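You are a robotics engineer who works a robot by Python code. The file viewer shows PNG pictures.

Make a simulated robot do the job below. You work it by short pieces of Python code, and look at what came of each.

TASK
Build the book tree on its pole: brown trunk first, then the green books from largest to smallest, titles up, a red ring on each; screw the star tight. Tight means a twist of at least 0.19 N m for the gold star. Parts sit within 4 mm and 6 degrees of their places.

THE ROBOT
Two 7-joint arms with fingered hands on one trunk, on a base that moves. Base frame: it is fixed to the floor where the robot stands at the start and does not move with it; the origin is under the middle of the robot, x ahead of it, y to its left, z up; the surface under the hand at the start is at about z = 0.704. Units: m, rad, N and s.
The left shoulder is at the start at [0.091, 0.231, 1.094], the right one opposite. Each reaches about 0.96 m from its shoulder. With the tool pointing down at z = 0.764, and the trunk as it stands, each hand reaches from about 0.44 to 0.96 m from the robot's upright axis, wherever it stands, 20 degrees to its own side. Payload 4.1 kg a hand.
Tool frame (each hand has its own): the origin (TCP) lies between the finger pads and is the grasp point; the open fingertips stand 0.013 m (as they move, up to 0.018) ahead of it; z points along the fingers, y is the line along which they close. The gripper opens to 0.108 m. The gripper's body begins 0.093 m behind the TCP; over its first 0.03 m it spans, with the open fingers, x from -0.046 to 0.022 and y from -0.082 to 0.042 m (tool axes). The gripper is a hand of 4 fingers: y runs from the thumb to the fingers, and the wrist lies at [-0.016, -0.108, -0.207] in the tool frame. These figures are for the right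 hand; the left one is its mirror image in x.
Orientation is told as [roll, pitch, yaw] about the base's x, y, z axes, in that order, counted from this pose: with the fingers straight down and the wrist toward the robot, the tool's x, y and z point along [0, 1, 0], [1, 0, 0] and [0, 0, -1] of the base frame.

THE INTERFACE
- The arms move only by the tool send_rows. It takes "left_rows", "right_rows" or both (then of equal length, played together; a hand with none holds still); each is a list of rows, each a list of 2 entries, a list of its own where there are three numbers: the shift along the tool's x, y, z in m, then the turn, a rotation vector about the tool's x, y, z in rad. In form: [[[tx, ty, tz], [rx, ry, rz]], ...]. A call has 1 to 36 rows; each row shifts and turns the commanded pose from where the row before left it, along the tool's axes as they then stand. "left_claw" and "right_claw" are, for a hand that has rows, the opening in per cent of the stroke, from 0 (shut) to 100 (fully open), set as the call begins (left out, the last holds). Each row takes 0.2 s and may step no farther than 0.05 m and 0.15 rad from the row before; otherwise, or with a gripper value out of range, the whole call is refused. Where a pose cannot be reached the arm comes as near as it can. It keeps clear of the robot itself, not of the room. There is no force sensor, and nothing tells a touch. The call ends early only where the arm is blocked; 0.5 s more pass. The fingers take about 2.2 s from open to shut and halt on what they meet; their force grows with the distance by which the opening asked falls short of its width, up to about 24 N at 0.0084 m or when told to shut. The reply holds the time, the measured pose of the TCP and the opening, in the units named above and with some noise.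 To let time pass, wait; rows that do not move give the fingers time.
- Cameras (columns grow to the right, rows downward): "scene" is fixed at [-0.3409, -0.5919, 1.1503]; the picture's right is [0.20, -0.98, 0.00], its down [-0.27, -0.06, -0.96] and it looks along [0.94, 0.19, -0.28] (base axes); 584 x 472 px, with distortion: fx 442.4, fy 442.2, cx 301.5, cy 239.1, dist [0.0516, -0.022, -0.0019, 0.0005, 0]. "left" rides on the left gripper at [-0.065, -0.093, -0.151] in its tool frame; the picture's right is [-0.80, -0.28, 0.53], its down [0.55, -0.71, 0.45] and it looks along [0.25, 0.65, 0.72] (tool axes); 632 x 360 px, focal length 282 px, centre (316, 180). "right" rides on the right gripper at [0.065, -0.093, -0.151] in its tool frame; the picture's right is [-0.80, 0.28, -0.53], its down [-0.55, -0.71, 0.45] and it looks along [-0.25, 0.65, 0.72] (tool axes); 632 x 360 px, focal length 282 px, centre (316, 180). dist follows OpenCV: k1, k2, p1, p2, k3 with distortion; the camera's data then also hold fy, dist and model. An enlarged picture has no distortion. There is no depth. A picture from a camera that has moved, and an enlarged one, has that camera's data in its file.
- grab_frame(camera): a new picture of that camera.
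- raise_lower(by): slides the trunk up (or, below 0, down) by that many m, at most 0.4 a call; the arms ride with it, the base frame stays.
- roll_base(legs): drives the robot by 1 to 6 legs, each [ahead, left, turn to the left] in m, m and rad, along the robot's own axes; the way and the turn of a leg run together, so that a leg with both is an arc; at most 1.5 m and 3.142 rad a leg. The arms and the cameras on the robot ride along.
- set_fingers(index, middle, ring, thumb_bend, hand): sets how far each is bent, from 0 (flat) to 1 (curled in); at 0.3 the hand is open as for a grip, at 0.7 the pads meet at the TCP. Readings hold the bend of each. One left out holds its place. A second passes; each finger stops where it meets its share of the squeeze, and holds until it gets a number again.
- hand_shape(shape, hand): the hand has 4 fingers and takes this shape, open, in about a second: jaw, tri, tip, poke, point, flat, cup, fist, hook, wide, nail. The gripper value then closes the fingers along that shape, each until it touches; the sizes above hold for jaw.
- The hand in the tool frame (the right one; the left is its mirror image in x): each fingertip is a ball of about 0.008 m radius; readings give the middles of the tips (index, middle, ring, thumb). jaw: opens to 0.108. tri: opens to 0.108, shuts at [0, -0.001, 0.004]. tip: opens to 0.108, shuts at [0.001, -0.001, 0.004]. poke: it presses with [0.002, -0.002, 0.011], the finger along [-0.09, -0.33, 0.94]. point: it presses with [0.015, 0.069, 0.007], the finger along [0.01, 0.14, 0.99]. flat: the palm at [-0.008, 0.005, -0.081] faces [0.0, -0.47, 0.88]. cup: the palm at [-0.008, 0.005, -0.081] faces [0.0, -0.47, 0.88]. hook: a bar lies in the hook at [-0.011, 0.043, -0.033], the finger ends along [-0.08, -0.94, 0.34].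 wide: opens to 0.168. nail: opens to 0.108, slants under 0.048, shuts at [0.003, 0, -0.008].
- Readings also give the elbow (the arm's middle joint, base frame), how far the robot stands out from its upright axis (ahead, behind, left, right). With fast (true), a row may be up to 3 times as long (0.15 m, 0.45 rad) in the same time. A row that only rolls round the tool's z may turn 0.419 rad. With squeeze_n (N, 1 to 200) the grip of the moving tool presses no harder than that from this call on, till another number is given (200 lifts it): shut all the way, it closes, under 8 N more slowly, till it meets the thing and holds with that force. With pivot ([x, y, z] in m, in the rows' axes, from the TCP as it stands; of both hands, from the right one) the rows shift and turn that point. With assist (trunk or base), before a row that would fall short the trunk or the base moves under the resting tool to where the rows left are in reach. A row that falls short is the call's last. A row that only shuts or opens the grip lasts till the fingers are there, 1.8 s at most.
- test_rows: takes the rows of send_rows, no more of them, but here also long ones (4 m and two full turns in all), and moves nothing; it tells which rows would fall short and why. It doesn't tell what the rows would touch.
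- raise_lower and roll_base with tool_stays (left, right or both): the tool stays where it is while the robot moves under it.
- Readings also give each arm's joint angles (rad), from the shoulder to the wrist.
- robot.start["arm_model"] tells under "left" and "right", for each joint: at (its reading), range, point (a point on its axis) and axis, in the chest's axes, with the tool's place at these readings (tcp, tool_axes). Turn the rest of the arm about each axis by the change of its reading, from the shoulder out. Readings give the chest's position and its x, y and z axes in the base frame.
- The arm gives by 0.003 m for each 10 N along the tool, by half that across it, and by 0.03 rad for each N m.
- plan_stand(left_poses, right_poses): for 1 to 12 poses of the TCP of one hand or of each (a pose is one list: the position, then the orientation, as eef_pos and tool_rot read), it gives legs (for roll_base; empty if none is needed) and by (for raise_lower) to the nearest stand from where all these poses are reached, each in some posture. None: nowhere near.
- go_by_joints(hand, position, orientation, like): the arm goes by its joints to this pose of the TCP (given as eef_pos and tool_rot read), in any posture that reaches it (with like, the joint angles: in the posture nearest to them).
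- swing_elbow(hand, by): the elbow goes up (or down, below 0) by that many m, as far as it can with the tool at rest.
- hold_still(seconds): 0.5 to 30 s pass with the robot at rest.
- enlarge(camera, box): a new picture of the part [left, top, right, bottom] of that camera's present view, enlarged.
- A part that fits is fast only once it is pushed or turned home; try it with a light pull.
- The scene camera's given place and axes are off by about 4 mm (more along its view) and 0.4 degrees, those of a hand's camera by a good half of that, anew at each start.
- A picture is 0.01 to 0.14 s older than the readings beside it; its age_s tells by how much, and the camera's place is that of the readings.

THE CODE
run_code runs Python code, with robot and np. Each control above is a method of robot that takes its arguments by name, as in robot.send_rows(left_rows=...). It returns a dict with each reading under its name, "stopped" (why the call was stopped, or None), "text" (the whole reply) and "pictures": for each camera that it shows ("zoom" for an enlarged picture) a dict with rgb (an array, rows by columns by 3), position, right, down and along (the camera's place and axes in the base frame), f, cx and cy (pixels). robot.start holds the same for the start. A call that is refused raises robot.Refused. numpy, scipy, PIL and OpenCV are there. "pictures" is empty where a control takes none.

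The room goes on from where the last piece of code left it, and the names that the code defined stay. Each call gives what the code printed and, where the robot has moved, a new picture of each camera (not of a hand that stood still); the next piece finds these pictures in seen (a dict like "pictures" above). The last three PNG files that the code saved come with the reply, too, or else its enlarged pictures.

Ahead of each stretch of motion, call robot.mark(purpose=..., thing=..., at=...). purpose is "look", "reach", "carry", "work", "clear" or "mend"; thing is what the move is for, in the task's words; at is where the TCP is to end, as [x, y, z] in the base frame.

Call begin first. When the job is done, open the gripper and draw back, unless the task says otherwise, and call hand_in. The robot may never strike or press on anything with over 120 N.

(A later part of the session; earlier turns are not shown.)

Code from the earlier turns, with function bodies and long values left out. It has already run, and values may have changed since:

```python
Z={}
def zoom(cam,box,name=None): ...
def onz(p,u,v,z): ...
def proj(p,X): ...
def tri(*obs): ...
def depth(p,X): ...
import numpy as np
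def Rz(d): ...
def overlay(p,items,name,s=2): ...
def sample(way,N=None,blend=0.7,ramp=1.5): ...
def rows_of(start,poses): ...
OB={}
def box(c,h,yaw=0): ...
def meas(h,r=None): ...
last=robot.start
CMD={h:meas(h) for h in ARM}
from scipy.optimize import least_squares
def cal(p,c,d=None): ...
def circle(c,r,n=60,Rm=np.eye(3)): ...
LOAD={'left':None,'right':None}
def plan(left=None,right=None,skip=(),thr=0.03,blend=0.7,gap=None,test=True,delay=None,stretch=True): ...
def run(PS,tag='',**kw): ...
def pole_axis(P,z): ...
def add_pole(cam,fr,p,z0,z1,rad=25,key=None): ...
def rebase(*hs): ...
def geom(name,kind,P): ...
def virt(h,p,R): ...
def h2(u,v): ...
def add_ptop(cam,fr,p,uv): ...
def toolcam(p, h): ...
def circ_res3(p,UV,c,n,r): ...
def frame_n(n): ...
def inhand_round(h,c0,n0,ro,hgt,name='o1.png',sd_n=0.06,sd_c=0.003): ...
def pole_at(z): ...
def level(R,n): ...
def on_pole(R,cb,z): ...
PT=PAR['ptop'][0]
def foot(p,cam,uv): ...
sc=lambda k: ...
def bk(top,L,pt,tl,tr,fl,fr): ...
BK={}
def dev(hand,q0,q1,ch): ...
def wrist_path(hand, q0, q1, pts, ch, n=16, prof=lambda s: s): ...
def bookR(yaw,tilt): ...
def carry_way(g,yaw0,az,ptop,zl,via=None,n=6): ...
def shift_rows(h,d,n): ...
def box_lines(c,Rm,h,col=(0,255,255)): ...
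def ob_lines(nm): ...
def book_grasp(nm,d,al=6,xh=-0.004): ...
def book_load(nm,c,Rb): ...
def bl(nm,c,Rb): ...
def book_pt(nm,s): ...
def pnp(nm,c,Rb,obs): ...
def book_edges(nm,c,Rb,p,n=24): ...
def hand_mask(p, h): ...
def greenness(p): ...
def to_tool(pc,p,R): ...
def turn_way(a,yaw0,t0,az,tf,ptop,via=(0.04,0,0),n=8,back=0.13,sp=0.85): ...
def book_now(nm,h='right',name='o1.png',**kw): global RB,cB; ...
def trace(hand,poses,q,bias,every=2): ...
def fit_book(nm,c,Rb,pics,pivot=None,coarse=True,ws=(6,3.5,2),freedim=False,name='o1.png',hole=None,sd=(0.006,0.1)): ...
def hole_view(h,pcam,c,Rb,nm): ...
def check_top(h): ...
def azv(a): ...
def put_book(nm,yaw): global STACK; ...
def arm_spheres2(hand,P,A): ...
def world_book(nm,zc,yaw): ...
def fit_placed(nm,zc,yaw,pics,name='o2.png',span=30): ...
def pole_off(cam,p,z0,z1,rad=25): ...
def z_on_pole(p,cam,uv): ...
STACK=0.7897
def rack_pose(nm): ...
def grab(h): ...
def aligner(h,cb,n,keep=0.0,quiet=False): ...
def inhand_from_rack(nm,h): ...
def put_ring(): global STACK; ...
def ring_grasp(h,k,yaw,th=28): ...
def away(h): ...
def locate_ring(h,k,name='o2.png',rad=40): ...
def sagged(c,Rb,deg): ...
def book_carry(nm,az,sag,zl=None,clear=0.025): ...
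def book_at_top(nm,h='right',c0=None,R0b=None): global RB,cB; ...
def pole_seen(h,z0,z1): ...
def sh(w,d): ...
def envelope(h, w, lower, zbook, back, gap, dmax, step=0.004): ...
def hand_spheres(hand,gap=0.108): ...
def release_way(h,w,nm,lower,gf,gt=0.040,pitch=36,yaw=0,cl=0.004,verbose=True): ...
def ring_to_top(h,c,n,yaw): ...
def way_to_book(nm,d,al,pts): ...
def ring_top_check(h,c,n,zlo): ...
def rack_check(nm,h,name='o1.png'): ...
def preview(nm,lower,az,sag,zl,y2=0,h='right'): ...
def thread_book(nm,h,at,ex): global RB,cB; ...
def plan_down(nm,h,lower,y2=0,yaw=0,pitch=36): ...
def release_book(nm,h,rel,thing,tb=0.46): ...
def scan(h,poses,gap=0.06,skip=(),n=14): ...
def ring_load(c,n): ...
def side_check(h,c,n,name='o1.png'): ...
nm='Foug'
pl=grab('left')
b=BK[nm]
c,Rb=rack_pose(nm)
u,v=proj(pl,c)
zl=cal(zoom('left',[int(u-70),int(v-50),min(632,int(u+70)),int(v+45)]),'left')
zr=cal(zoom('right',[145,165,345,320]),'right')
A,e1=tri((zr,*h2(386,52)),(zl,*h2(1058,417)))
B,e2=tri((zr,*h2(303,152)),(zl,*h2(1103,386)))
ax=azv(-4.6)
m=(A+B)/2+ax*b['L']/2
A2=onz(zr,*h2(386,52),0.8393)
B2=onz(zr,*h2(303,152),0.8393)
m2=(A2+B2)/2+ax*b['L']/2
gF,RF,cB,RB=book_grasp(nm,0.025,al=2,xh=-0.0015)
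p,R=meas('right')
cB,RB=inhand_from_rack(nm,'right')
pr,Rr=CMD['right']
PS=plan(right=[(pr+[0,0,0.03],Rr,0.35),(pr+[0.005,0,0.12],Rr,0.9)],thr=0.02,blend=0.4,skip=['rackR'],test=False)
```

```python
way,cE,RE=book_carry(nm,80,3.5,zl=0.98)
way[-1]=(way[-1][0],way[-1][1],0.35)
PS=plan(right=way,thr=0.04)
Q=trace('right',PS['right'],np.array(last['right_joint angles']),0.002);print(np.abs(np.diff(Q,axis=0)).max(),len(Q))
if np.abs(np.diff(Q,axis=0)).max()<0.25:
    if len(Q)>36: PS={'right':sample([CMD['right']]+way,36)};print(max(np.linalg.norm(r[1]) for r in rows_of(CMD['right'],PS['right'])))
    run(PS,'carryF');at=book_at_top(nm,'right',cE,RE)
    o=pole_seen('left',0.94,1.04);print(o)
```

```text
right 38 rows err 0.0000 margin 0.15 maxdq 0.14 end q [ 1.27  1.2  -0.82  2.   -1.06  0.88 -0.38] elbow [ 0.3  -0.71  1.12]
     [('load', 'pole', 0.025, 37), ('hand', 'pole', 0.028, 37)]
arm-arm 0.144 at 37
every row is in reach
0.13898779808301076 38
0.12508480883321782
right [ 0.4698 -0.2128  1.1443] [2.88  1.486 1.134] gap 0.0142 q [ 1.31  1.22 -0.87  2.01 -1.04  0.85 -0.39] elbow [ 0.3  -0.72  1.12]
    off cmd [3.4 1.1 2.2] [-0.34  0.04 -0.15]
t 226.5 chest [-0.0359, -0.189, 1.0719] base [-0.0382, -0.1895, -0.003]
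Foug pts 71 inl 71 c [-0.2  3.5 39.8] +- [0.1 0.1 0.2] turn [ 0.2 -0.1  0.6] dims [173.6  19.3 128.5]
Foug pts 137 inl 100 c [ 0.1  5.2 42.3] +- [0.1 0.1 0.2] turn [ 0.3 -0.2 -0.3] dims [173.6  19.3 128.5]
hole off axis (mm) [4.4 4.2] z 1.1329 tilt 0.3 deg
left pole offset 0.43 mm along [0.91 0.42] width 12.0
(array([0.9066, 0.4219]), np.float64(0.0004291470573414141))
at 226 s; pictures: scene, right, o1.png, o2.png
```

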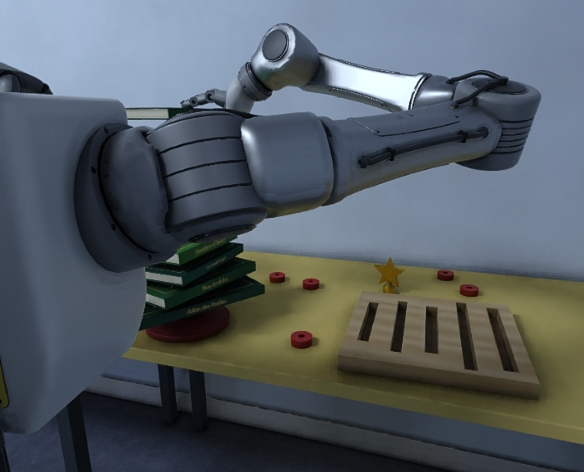

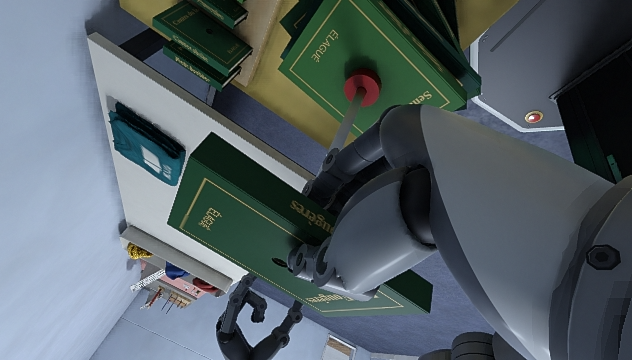

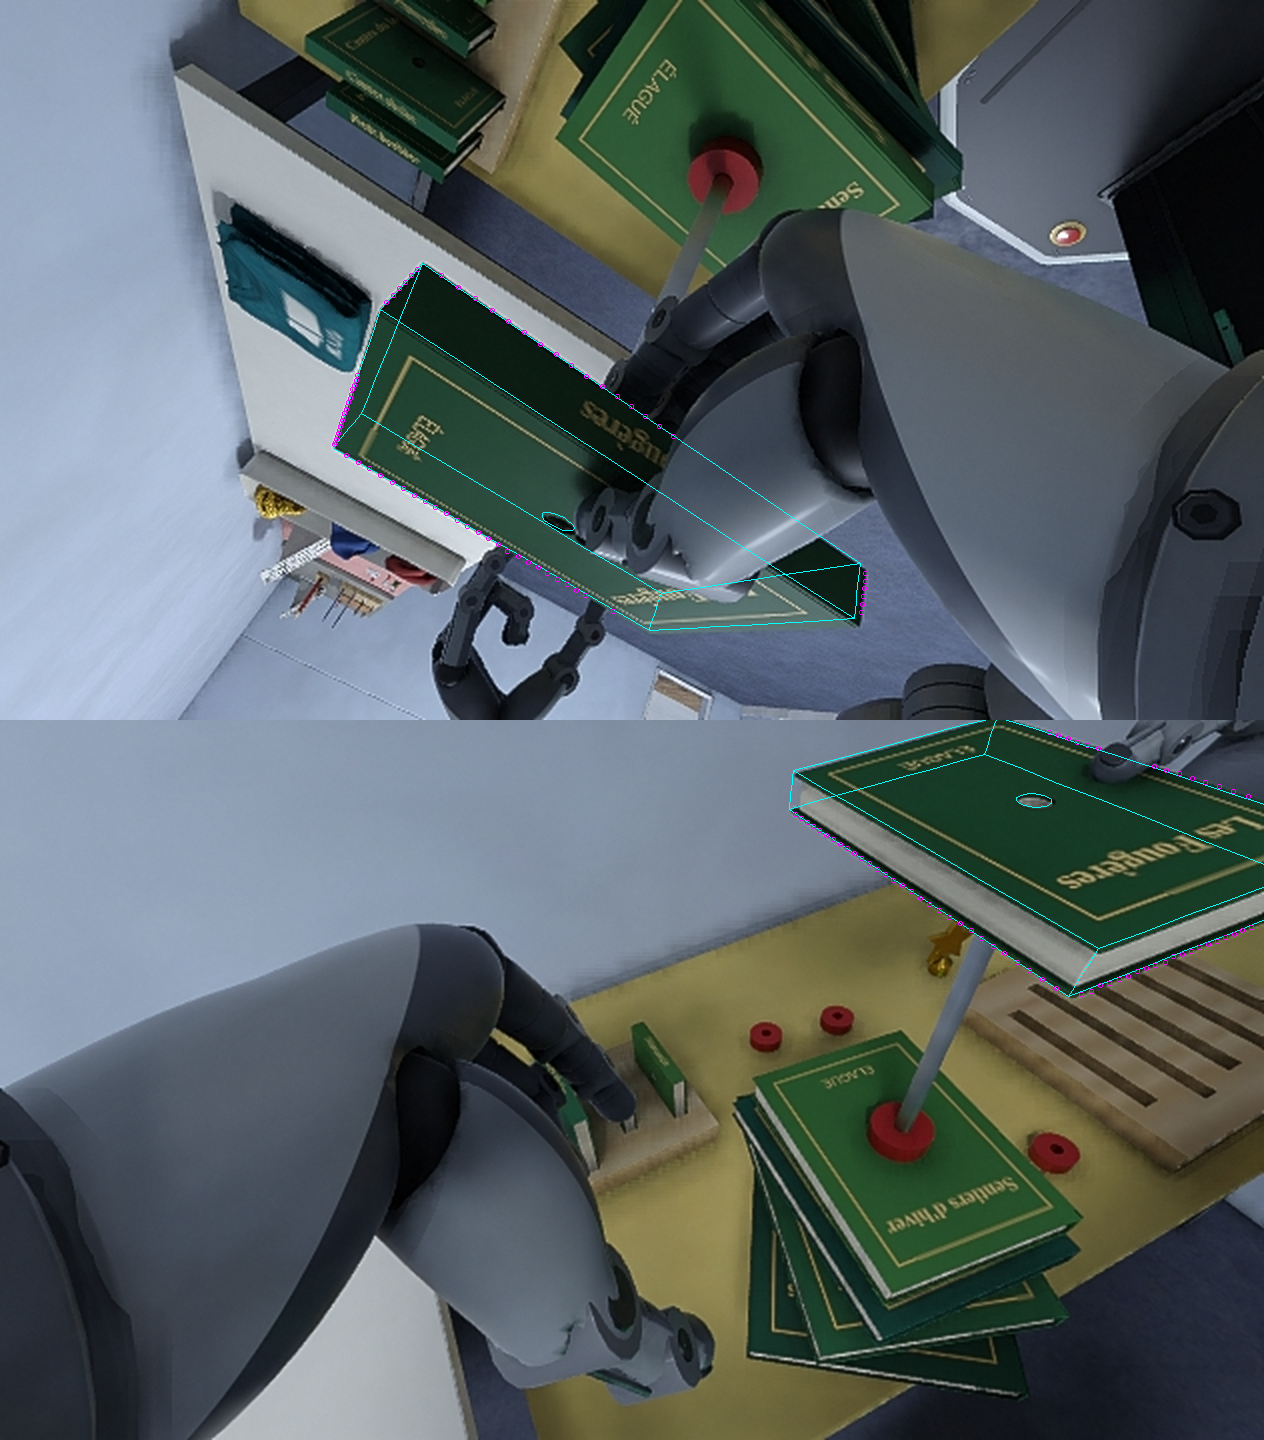

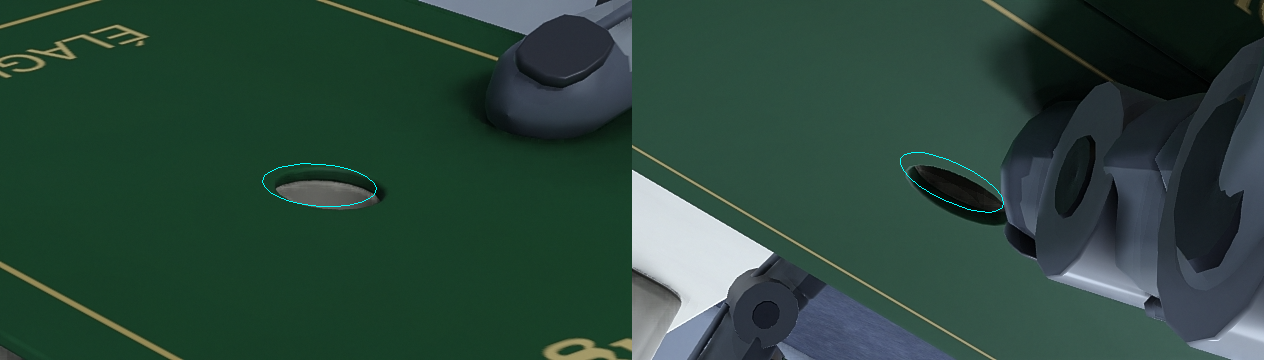

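```python
book_now(nm,coarse=False)
o2=pole_seen('right',0.94,1.01)
def aligner2(h,cb,n,dp,keep=0.0):
    p,R=meas(h);dR=R.T@CMD[h][1];Rl=level(R,n);e=(p+R@cb-pole_at((p+R@cb)[2]))*[1,1,0]
    print('hole off axis (mm)',np.round(e[:2]*1000,1),'z %.4f'%(p+R@cb)[2],'tilt %.1f deg'%np.degrees(np.arccos(min(1,(R@n)[2]))))
    def at(z,sp=1,yaw=0): Ry_=Rz(yaw)@Rl;return (pole_at(z)-Ry_@cb+np.array(dp)+keep*e,Ry_@dR,sp)
    return at
at=aligner2('right',cB-RB[:,1]*BK[nm]['t']/2,RB[:,1],[-0.0012,0.0002,-0.0023])
r=robot.test_rows(right_rows=[[[0,0,0],[0,0,0]]]);print(r['text'])
```

```text
Foug pts 71 inl 71 c [-0.2  3.5 39.8] +- [0.1 0.1 0.2] turn [-0.3  0.2  0.3] dims [173.6  19.3 128.5]
right pole offset -0.42 mm along [-0.99 -0.15] width 11.9
hole off axis (mm) [3.6 1.6] z 1.1344 tilt 0.5 deg
every row is in reach
right fingertips at the last pose, as now bent (base frame): [[0.478, -0.209, 1.129], [0.46, -0.206, 1.13], [0.442, -0.207, 1.129], [0.468, -0.211, 1.16]]
at 226 s; pictures: scene, o1.png
```

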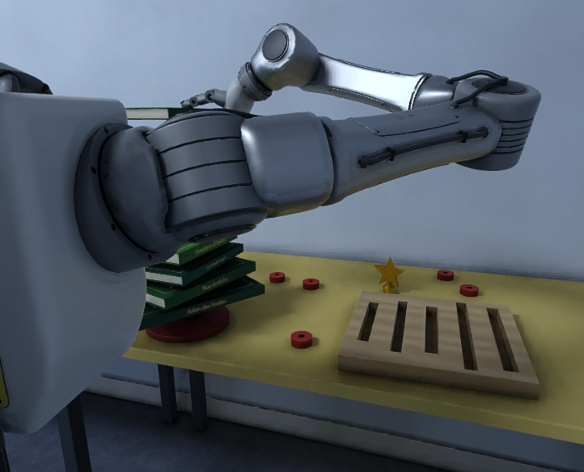

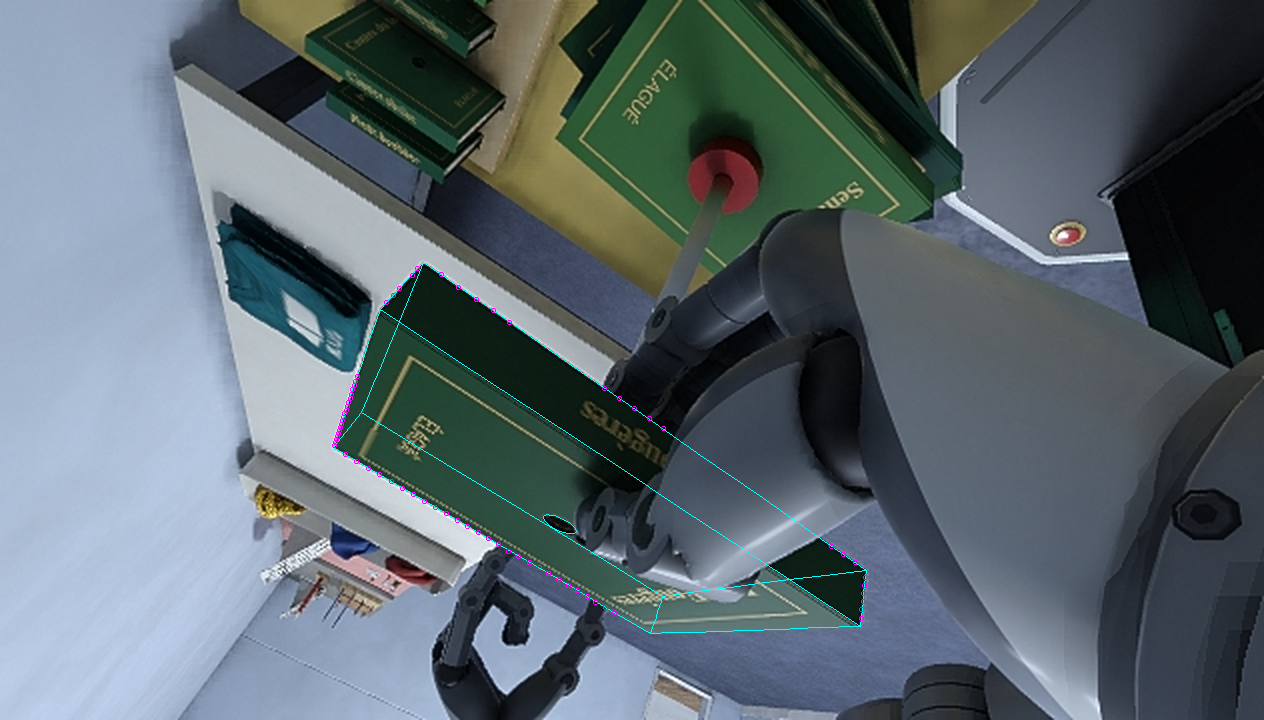

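```python
import re,ast
def true_cmd(h,n=4,apply=True):
    p,R=CMD[h];T=np.array(last[h+'_fingertips']);out=[]
    for k in range(n):
        d=np.ones(3)*0.001*k/n
        t=robot.test_rows(**{h+'_rows':[[(R.T@d).tolist(),[0,0,0]]]})['text'];l=[x for x in t.split('\n') if x.startswith(h+' fingertips')][0]
        X=np.array(ast.literal_eval(l[l.index('[['):]));out.append((X-T@R.T).mean(0)-d)
    e=np.mean(out,0);print(h,'aim - CMD (mm)',np.round((e-p)*1000,1),' reading - aim',np.round((meas(h)[0]-e)*1000,1))
    if apply: CMD[h]=(e,R)
true_cmd('right');true_cmd('left')
at=aligner2('right',cB-RB[:,1]*BK[nm]['t']/2,RB[:,1],[0,0,0])
print(at(PT+0.008)[0]-CMD['right'][0])
```

```text
right aim - CMD (mm) [2.1 0.8 1.2]  reading - aim [1.4 0.2 0.9]
left aim - CMD (mm) [-1.  -1.   0.2]  reading - aim [2.8 5.8 1.9]
hole off axis (mm) [3.6 1.6] z 1.1344 tilt 0.5 deg
[-0.0023 -0.0014 -0.0181]
at 226 s; pictures: scene
```

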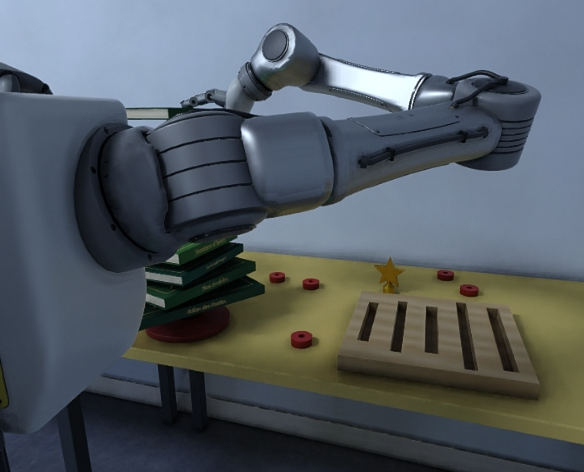

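```python
robot.mark(purpose='carry',thing='fifth green book down the pole',at=at(STACK+0.04)[0].tolist())
thread_book(nm,'right',at,np.array([-0.3,0]));book_now(nm,coarse=False,name='o2.png'); PS,rel=plan_down(nm,'right',['pSentiers','pVerger'],y2=4)
```

```text
right 11 rows err 0.0000 margin 0.44 maxdq 0.02 end q [ 1.15  1.22 -0.91  2.08 -1.13  0.74 -0.46] elbow [ 0.29 -0.72  1.09]
     []
arm-arm 0.138 at 5
right [ 0.4673 -0.214   1.0664] [2.861 1.482 1.116] gap 0.0145 q [ 1.15  1.22 -0.91  2.08 -1.15  0.74 -0.44] elbow [ 0.29 -0.73  1.09]
    off cmd [ 1.4  0.3 -0.8] [-0.19  0.4  -0.1 ]
t 229.2 chest [-0.0359, -0.1892, 1.0719] base [-0.0382, -0.1895, -0.003]
Foug pts 162 inl 117 c [-0.1  4.4 40.9] +- [0.1 0.1 0.1] turn [-0.3  0.1 -0.1] dims [173.6  19.3 128.5]
hole off axis (mm) [1.3 1.4] z 1.0559 tilt 0.4 deg
Foug pts 80 inl 80 c [-0.2  3.4 39.6] +- [0.1 0.1 0.2] turn [-0.3  0.1  0.2] dims [173.6  19.3 128.5]
underside above ring (mm) [40, 30, 22, 16, 12, 7, -1] pole room [22, 21, 17, 13, 10, 25, 57] grip depth 0.030
right 7 rows err 0.0000 margin 0.42 maxdq 0.04 end q [ 0.96  1.17 -0.98  2.08 -1.27  0.62 -0.57] elbow [ 0.28 -0.73  1.03]
     []
arm-arm 0.144 at 0
every row is in reach
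right 11 rows err 0.0000 margin 0.44 maxdq 0.09 end q [ 1.35  1.19 -1.18  2.03 -1.35  1.18 -0.39] elbow [ 0.31 -0.7   1.12]
     [('hand', 'pSentiers', 0.004, 0), ('hand', 'pole', 0.012, 6), ('hand', 'pring0.902', 0.017, 3)]
at 229 s; pictures: scene, right, o1.png, o2.png
```

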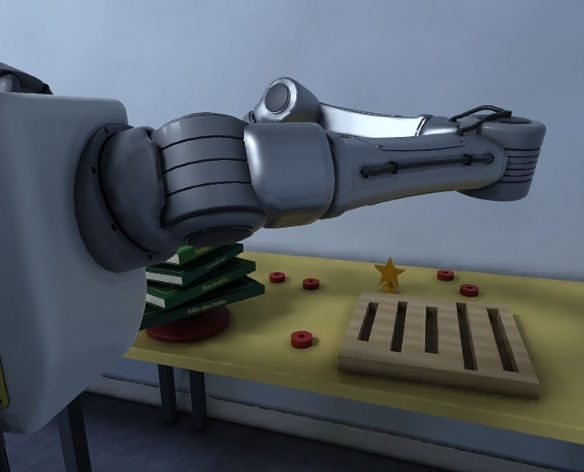

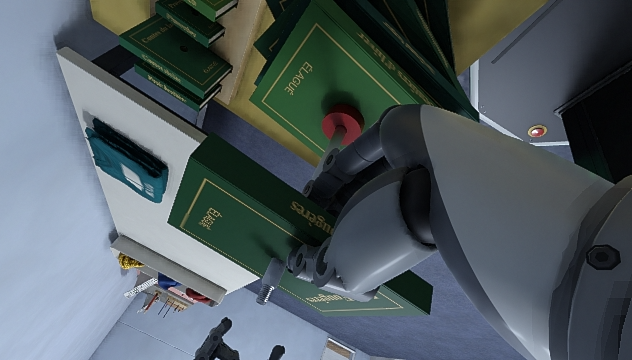

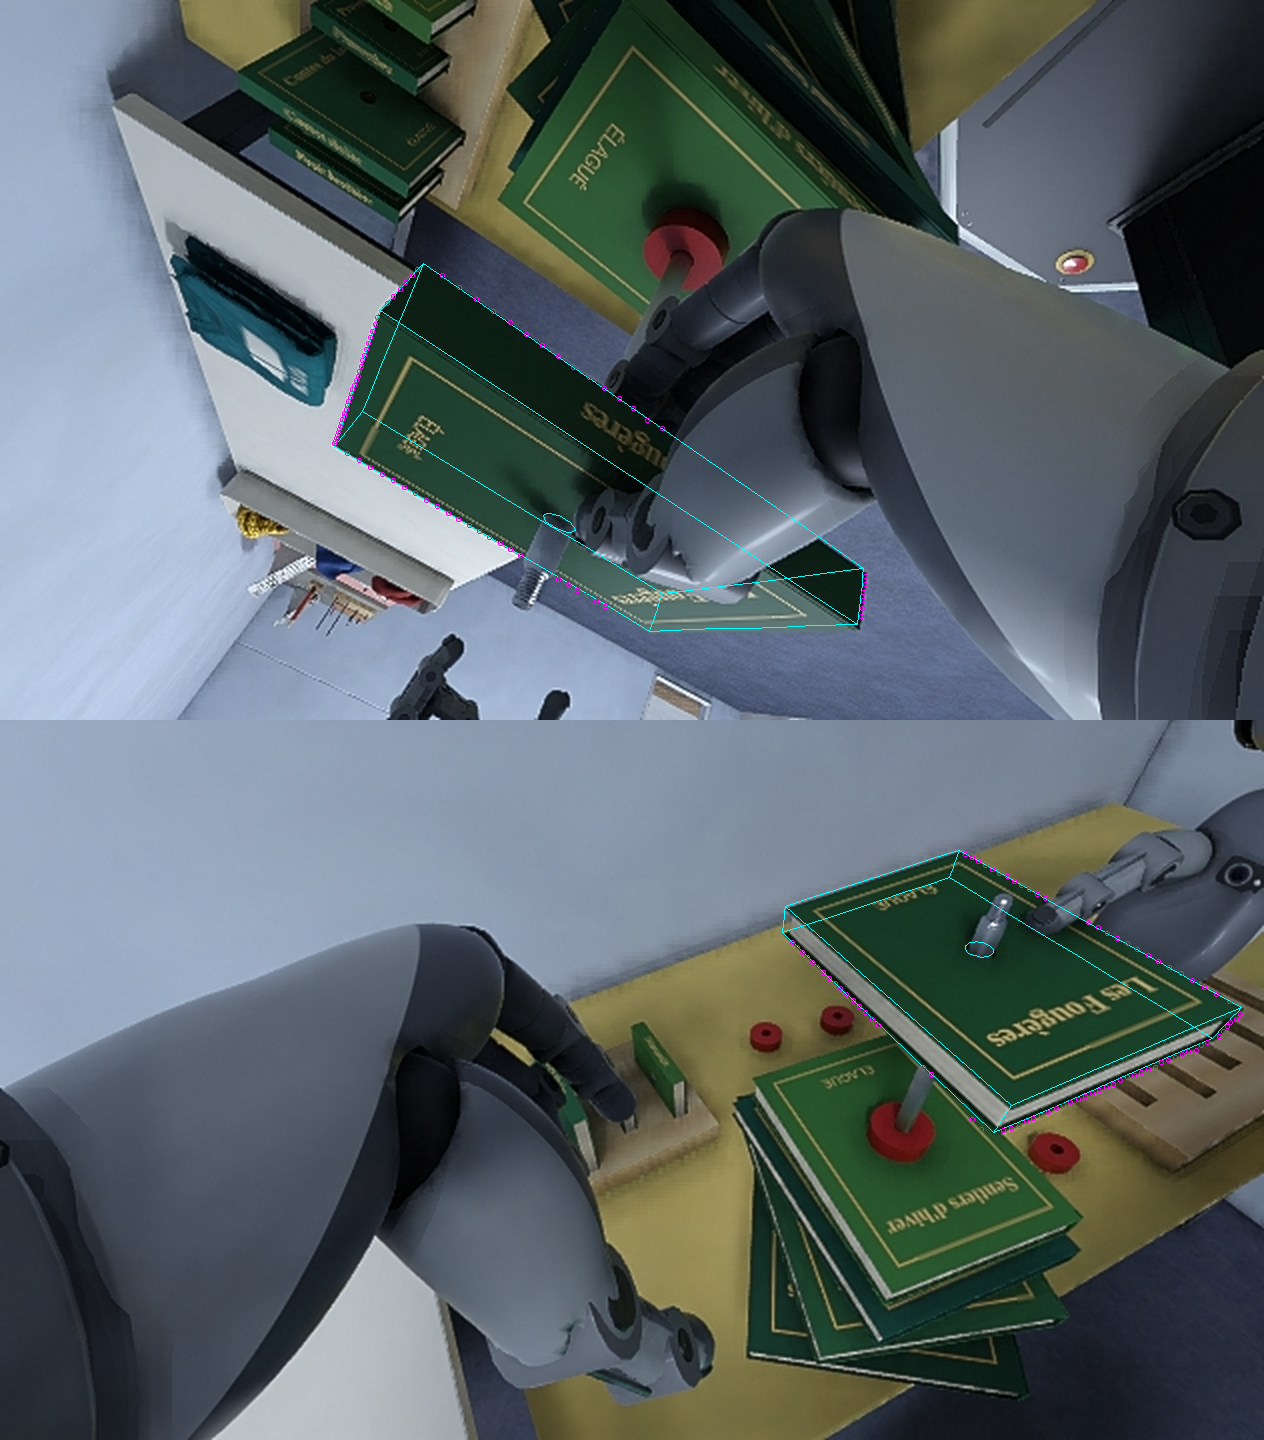

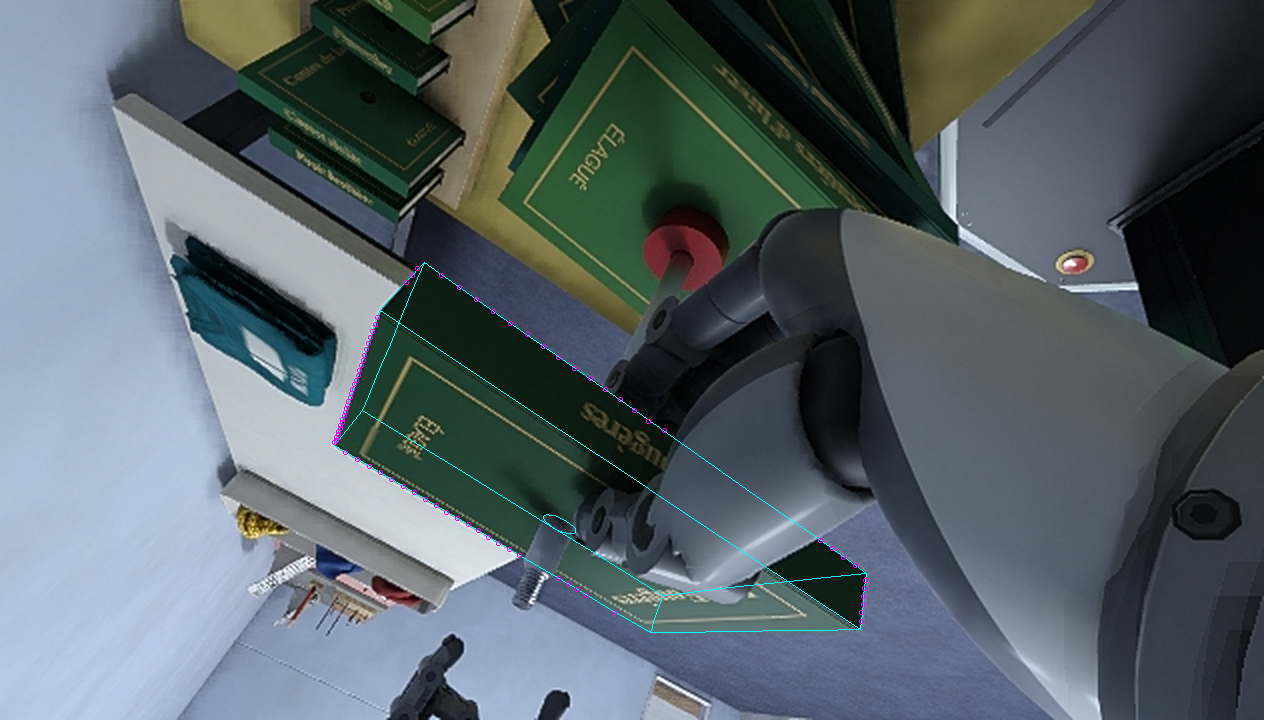

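```python
Z['thread2']=zoom('right',[240,255,304,310]);Z['RK2']=robot.grab_frame(camera='right')['pictures']['right'];Z['RK2z']=zoom('right',[100,0,260,120])
run(PS,'downF');Z['RK3']=robot.grab_frame(camera='right')['pictures']['right'];Z['RK3z']=zoom('right',[20,0,240,150])
book_now(nm,coarse=False);_=aligner('right',cB-RB[:,1]*BK[nm]['t']/2,RB[:,1]);print(STACK)
p,R=meas('right');Rw=R@RB;y0=np.degrees(np.arctan2(Rw[1,0],Rw[0,0]));print(y0)
release_book(nm,'right',rel,'fifth green book')
y,_=fit_placed(nm,STACK+BK[nm]['t']/2,y0,[grab('left'),grab('right')])
```

```text
right [ 0.4649 -0.2144  0.9635] [2.775 1.478 1.025] gap 0.0141 q [ 0.98  1.17 -1.    2.09 -1.29  0.61 -0.54] elbow [ 0.28 -0.73  1.03]
    off cmd [-1.2 -0.3 -0.4] [-0.39  0.23 -0.41]
t 231.1 chest [-0.0369, -0.1897, 1.0726] base [-0.0382, -0.1895, -0.003]
Foug pts 104 inl 101 c [ 1.   3.  39.3] +- [0.1 0.1 0.2] turn [ 0.4  1.6 -0.1] dims [173.6  19.3 128.5]
hole off axis (mm) [-0.2 -0.9] z 0.9543 tilt 0.1 deg
0.9180008531802425
-11.736982911247567
[[0.0085, 0.0147, 0.0039], [-0.009, 0.0152, 0.0032], [-0.0278, 0.0146, -0.0001], [-0.0043, -0.0417, 0.0026]]
right 11 rows err 0.0000 margin 0.44 maxdq 0.09 end q [ 1.35  1.19 -1.19  2.03 -1.35  1.17 -0.4 ] elbow [ 0.31 -0.7   1.13]
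     []
arm-arm 0.257 at 2
right [ 0.4564 -0.2686  0.9309] [ 0.051  1.037 -1.609] gap 0.0406 q [ 1.34  1.18 -1.19  2.04 -1.36  1.17 -0.39] elbow [ 0.31 -0.71  1.12]
    off cmd [-0.2 -0.8 -0.1] [0.1  0.29 0.01]
t 234.9 chest [-0.0367, -0.189, 1.0758] base [-0.0382, -0.1895, -0.003]
Foug pts 110 inl 92 c [ 473.6 -174.5  927.9] +- [0.1 0.2 0.2] turn [ 1.  -0.4 -1.1] dims [173.6  19.3 128.5]
yaw -15.9 tilt 1.1  z off 0.2 mm
at 235 s; pictures: scene, right, o1.png, o2.png
```

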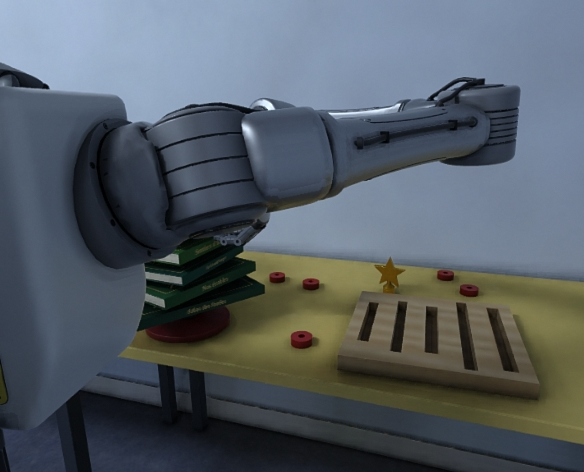

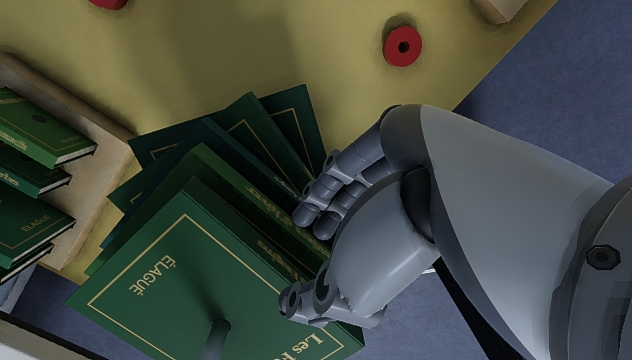

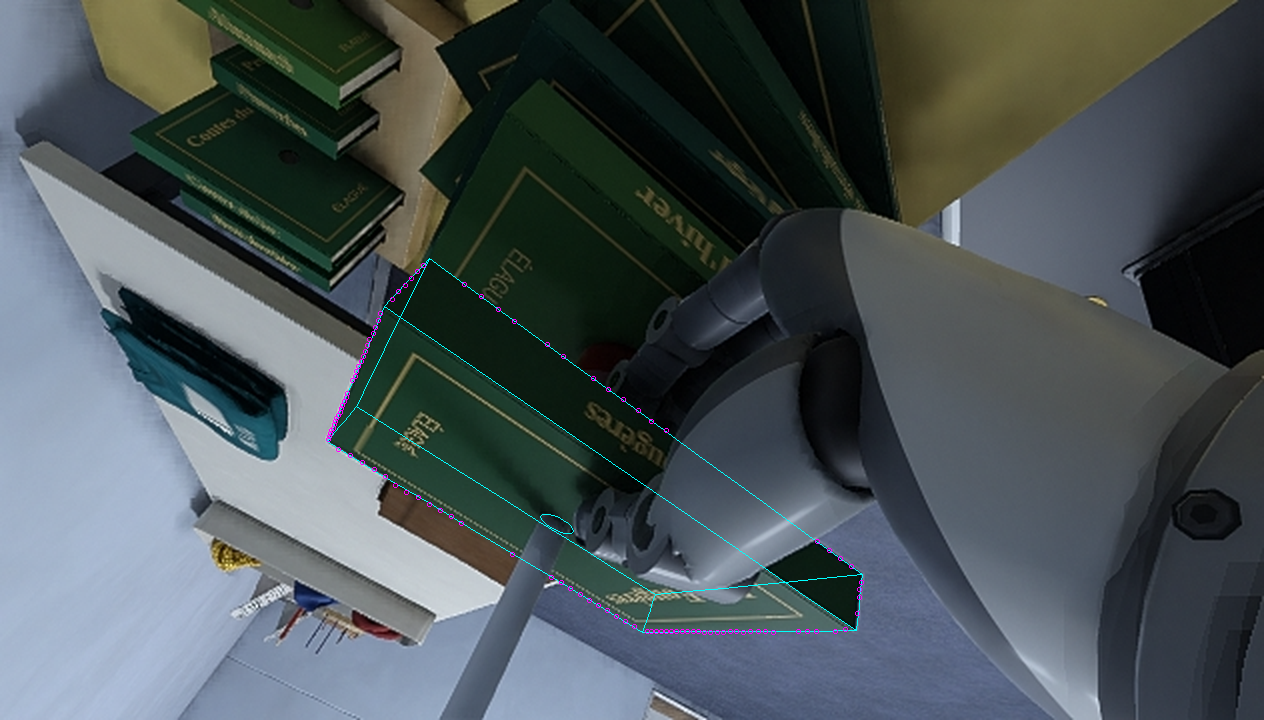

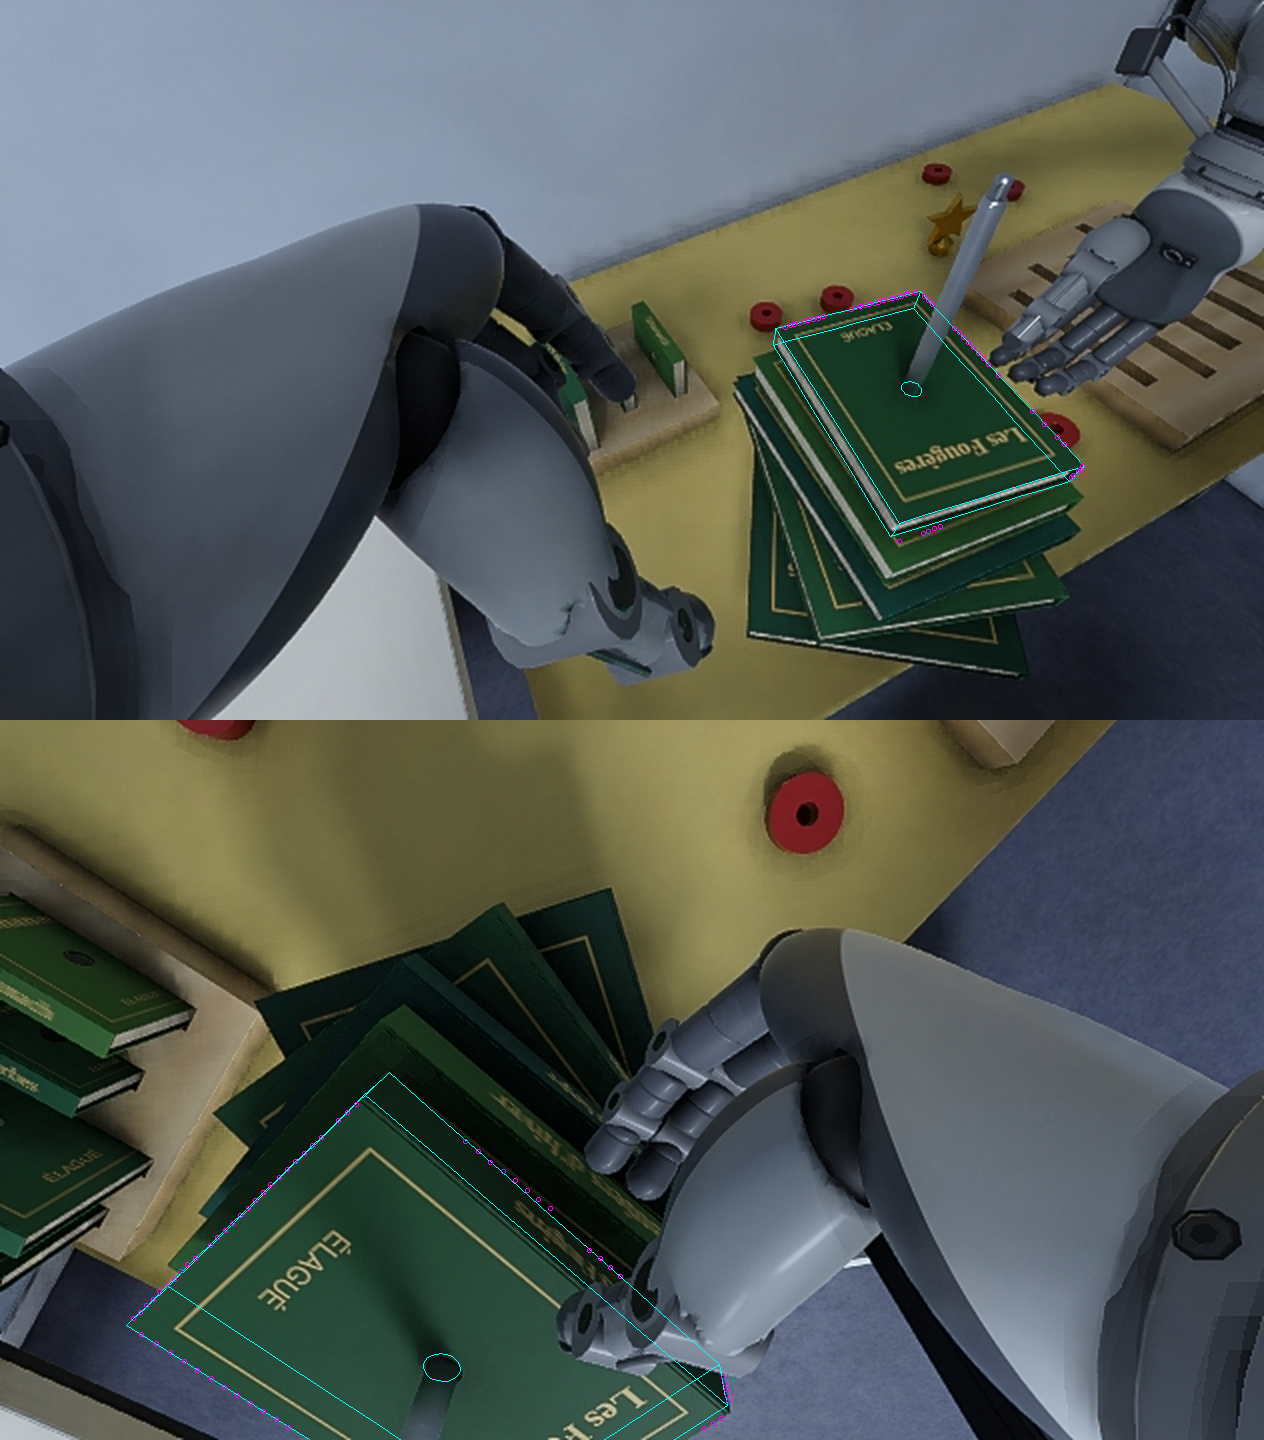

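```python
put_book('Foug',y);print(STACK)
Z['RK4']=robot.grab_frame(camera='right')['pictures']['right'];Z['RK4z']=zoom('right',[0,60,170,290])
OBS=[('Herbier','LK3',-1,1,387,346),('Herbier','LK3',-1,-1,489,345),('Herbier','LK3',1,1,542,73),('Herbier','LK3',1,-1,617,71),
('Contes','LK3',-1,1,709,303),('Contes','LK3',-1,-1,818,302),('Proverbes','LK3',-1,1,1047,433),('Proverbes','LK3',-1,-1,1138,436),('Proverbes','LK3',1,1,1027,213),('Proverbes','LK3',1,-1,1097,213),
('Almanach','LK4',-1,1,833,366),('Almanach','LK4',-1,-1,971,366),('Almanach','LK4',1,1,676,43),('Almanach','LK4',1,-1,774,41),
('Herbier','LK1',-1,1,388,285),('Herbier','LK1',-1,-1,514,264),('Herbier','LK1',1,1,359,23),('Herbier','LK1',1,-1,452,8),('Contes','LK1',-1,1,780,138),('Contes','LK1',-1,-1,892,119),
('Proverbes','LK1',-1,1,1085,273),('Proverbes','LK1',-1,-1,1168,258),('Proverbes','LK1',1,1,947,99),('Proverbes','LK1',1,-1,1018,89),('Almanach','LK2',-1,1,789,158),('Almanach','LK2',-1,-1,881,141)]
NM=['Contes','Herbier','Almanach','Proverbes'];CP={k:cal(Z[k],'left') for k in('LK1','LK2','LK3','LK4')}
for k in('RK1z','RK2z','RK3z','RK4z'): CP[k]=cal(Z[k],'right')
def corner(x,nm,sx,sy):
    i=NM.index(nm);mx,my,W,t=x[1+4*i:5+4*i];return np.r_[mx,my,0.7108+W+x[-1]]+azv(x[0])*sx*W/0.74/2+azv(x[0]+90)*sy*t/2
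def fitrack(OBS):
    x0=np.r_[-5.7,0.764,-0.006,0.111,0.018,0.770,0.056,0.095,0.021,0.753,-0.13,0.081,0.017,0.758,-0.068,0.067,0.016,0]
    f=lambda x:np.r_[np.concatenate([(proj(CP[k],corner(x,nm,sx,sy))-h2(u,v))*depth(CP[k],corner(x,nm,sx,sy))/CP[k]['f']*1000 for nm,k,sx,sy,u,v in OBS]),x[-1]*500]
    s=least_squares(f,x0,loss='soft_l1',x_scale=[1]+[1e-3]*17);print(np.round(s.x,4));print(np.round(s.fun,1));return s.x
xr=fitrack(OBS)
def setrack(x):
    for i,n_ in enumerate(NM):
        mx,my,W,t=x[1+4*i:5+4*i];BK[n_]={'mid':np.r_[mx,my,0.7108+W+x[-1]],'L':W/0.74,'W':W,'t':t,'yaw':x[0]}
        OB[n_]=box(BK[n_]['mid']-[0,0,W/2],[W/0.74/2,t/2,W/2],x[0])
setrack(xr)
def spine(n_):
    return [('line',np.array([corner(xr,n_,*s) for s in((-1,-1),(-1,1),(1,1),(1,-1),(-1,-1))])),('line',circle(BK[n_]['mid']-[0,0,BK[n_]['W']/2]-azv(xr[0]+90)*BK[n_]['t']/2,0.0072,24,np.c_[azv(xr[0]),[0,0,1],azv(xr[0]-90)]))]
for k,n_ in(('RK1z','o1.png'),('RK3z','o2.png'),('RK2z','o3.png')): overlay(CP[k],sum([spine(b_) for b_ in NM],[]),n_,2)
```

```text
0.9372560956905854
[-5.9911  0.7741 -0.0084  0.1162  0.0181  0.7801  0.0557  0.101   0.0211  0.761  -0.1366  0.085   0.0184  0.7677 -0.0722  0.0707  0.0171 -0.0075]
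[-0.6 -0.5 -0.6  0.1  0.4  0.2  0.4  0.1 -0.1 -0.4 -0.1 -0.   0.  -0.3 -0.2 -0.3 -0.4  0.  -0.3 -0.  -0.2 -0.8 -0.3 -0.2 -0.3  0.3 -0.3  0.4  0.  -0.1 -0.1
 -0.3  0.1  0.2  0.2  0.1  0.1  0.2  0.1  0.1  0.3  0.   0.7 -0.1  0.1  0.5  0.  -0.1  0.6 -0.2  0.9 -0.2 -3.7]
at 235 s; pictures: o1.png, o2.png, o3.png
```

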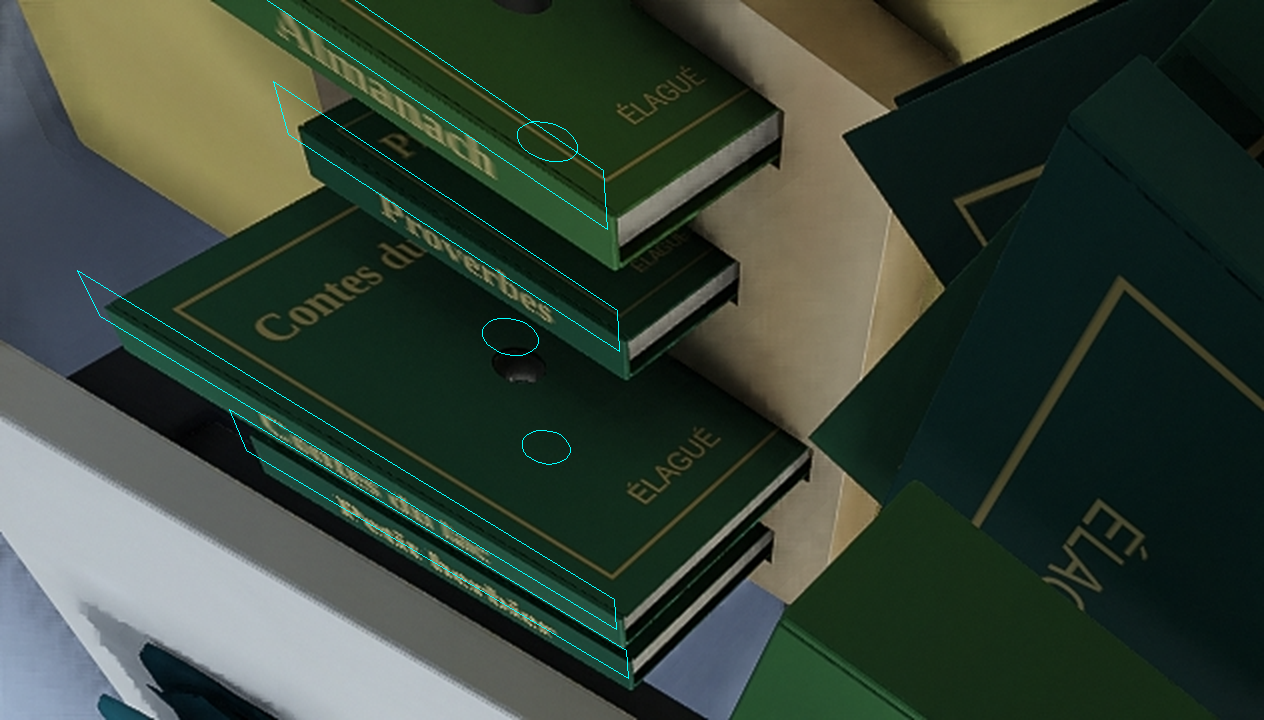

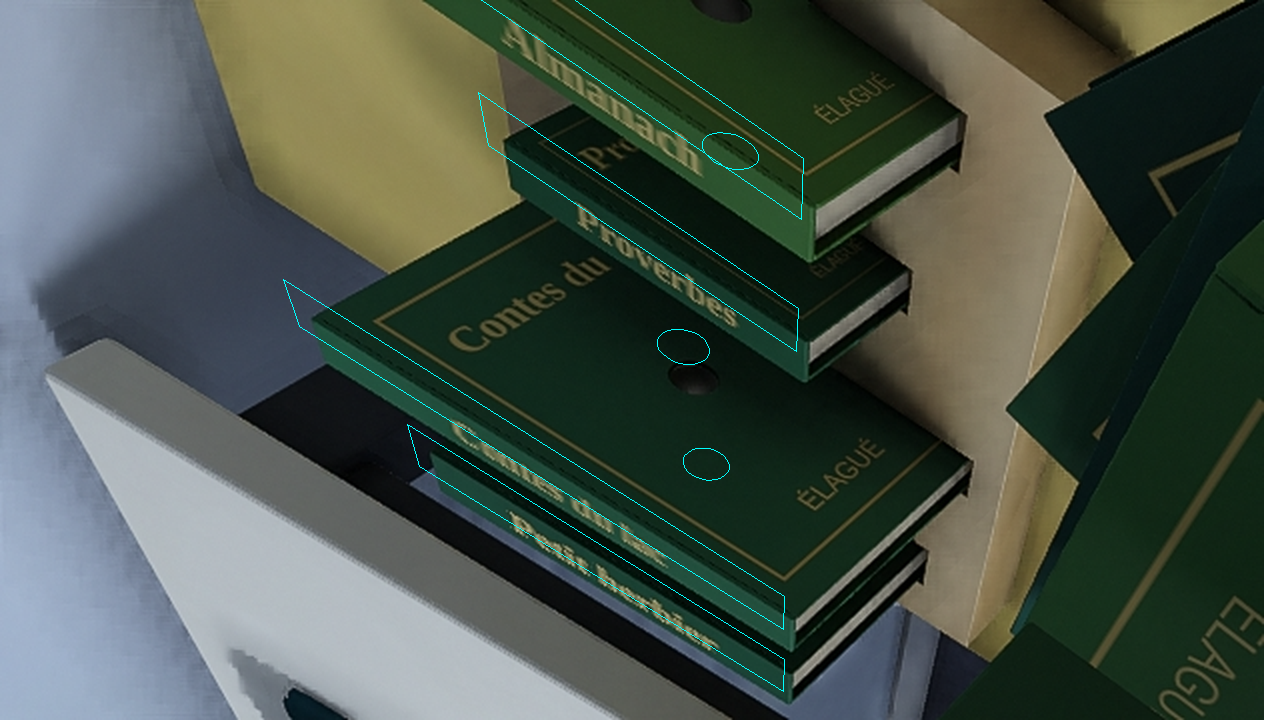

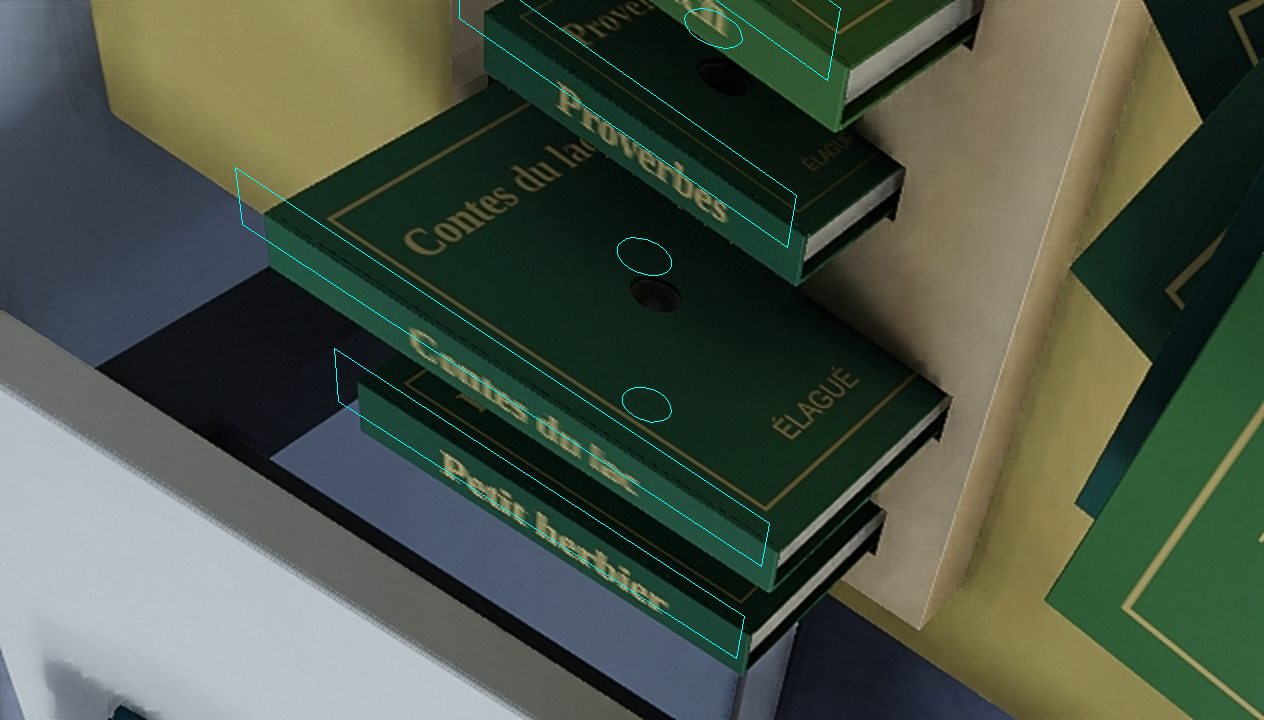

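```python
def ob4(nm,k,*uv): return [(nm,k,sx,sy)+p_ for (sx,sy),p_ in zip(((-1,-1),(-1,1),(1,-1),(1,1)),uv) if p_]
OBS2=OBS+ob4('Almanach','RK1z',(616,218),(615,270))+ob4('Proverbes','RK1z',(627,342),(626,380),(299,128),(311,173))+ob4('Contes','RK1z',(625,618),(625,647),(106,306),(124,348))+ob4('Herbier','RK1z',(634,662),(632,690),None,(264,473))\
+ob4('Almanach','RK3z',(814,206),(812,262))+ob4('Proverbes','RK3z',(807,342),(805,382),(503,141),(511,188))+ob4('Contes','RK3z',(793,619),(791,651),(312,320),(326,362))+ob4('Herbier','RK3z',(791,675),(790,704),(429,452),(440,491))\
+ob4('Almanach','RK2z',(847,66),(838,132))+ob4('Proverbes','RK2z',(806,236),(797,286),(484,15),(485,72))+ob4('Contes','RK2z',(779,549),(771,593),(265,213),(270,266))+ob4('Herbier','RK2z',(750,635),(742,675),(358,383),(361,428))
KS=['LK1','LK2','LK3','LK4','RK1z','RK2z','RK3z']
def f(y):
    x=y[:18];out=[]
    for nm_,k,sx,sy,u,v in OBS2:
        X=corner(x,nm_,sx,sy)+y[18+3*KS.index(k):][:3];out.append((proj(CP[k],X)-h2(u,v))*depth(CP[k],X)/CP[k]['f']*1000/0.4)
    return np.r_[np.concatenate(out),x[-1]*500,y[18:]/0.0015]
s=least_squares(f,np.r_[xr,np.zeros(21)],loss='soft_l1',x_scale=[1]+[1e-3]*38);xr=s.x[:18];print(np.round(xr,4));print(np.round(s.x[18:]*1000,1));print(np.round(s.fun*0.4,1).tolist())
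setrack(xr)
for k,n_ in(('RK1z','o1.png'),('LK3','o2.png'),('LK4','o3.png')): overlay(CP[k],sum([spine(b_) for b_ in NM],[]),n_,2)
```

```text
[-5.8219  0.7648 -0.0059  0.1121  0.0174  0.7711  0.0557  0.0969  0.0202  0.7519 -0.13    0.0822  0.0175  0.7585 -0.0675  0.0679  0.0162  0.0004]
[-1.8  1.  -0.2 -0.   0.7 -1.5 -0.7 -2.1  0.4 -0.6 -1.1  0.1  1.3 -0.8  0.1  0.7  1.2  0.6  0.8  0.4  0.2]
[-0.3, -0.6, -0.3, -0.0, 0.2, 0.3, 0.1, 0.2, -0.0, -0.5, 0.1, -0.2, 0.6, -0.0, 0.0, -0.0, -0.1, 0.4, -0.3, 0.3, 0.4, -0.5, 0.2, 0.0, -0.3, 0.1, -0.5, 0.2, 0.3, -0.4, -0.1, -0.6, 0.0, 0.4, -0.1, 0.3, 0.1, -0.1, 0.0, -0.3, 0.2, -0.1, 0.2, -0.1, -0.1, 0.7, -0.5, 0.2, 0.0, -0.0, 0.0, -0.0, -0.3, -0.6, 0.6, -0.1, -0.3, -0.1, 0.5, 0.0, -0.3, -0.5, 0.2, 0.4, -0.8, 0.4, -0.3, 0.3, -0.0, -0.1, 1.0, 0.1, -1.0, 0.3, 0.2, 0.1, 0.5, -0.6, 0.1, 0.3, -0.1, 0.2, 0.0, 0.3, 0.1, 0.3, 0.1, -0.2, 0.1, 0.1, 0.1, 0.2, 0.2, -0.0, -0.1, -0.8, 0.2, -0.3, -0.1, -0.0, -0.3, 0.5, -0.1, -0.5, -0.1, -0.3, 0.4, 0.0, -0.4, -0.0, -0.2, 0.4, -0.1, 0.0, -0.1, -0.6, -0.3, -0.6, -0.2, 0.7, -0.2, -0.3, 0.1, -0.0, 0.6, 0.0, 0.3, 0.1, 0.4, 0.1, -0.1, -0.7, 0.2, 0.6, 0.1, -0.5, 0.3, -0.0, -0.0, 0.2, -0.4, -0.2, -0.5, 0.1, -0.1, -0.3, 0.0, 0.3, -0.2, 0.0, 0.2, 0.3, 0.2, 0.2, 0.1, 0.1]
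at 235 s; pictures: o1.png, o2.png, o3.png
```

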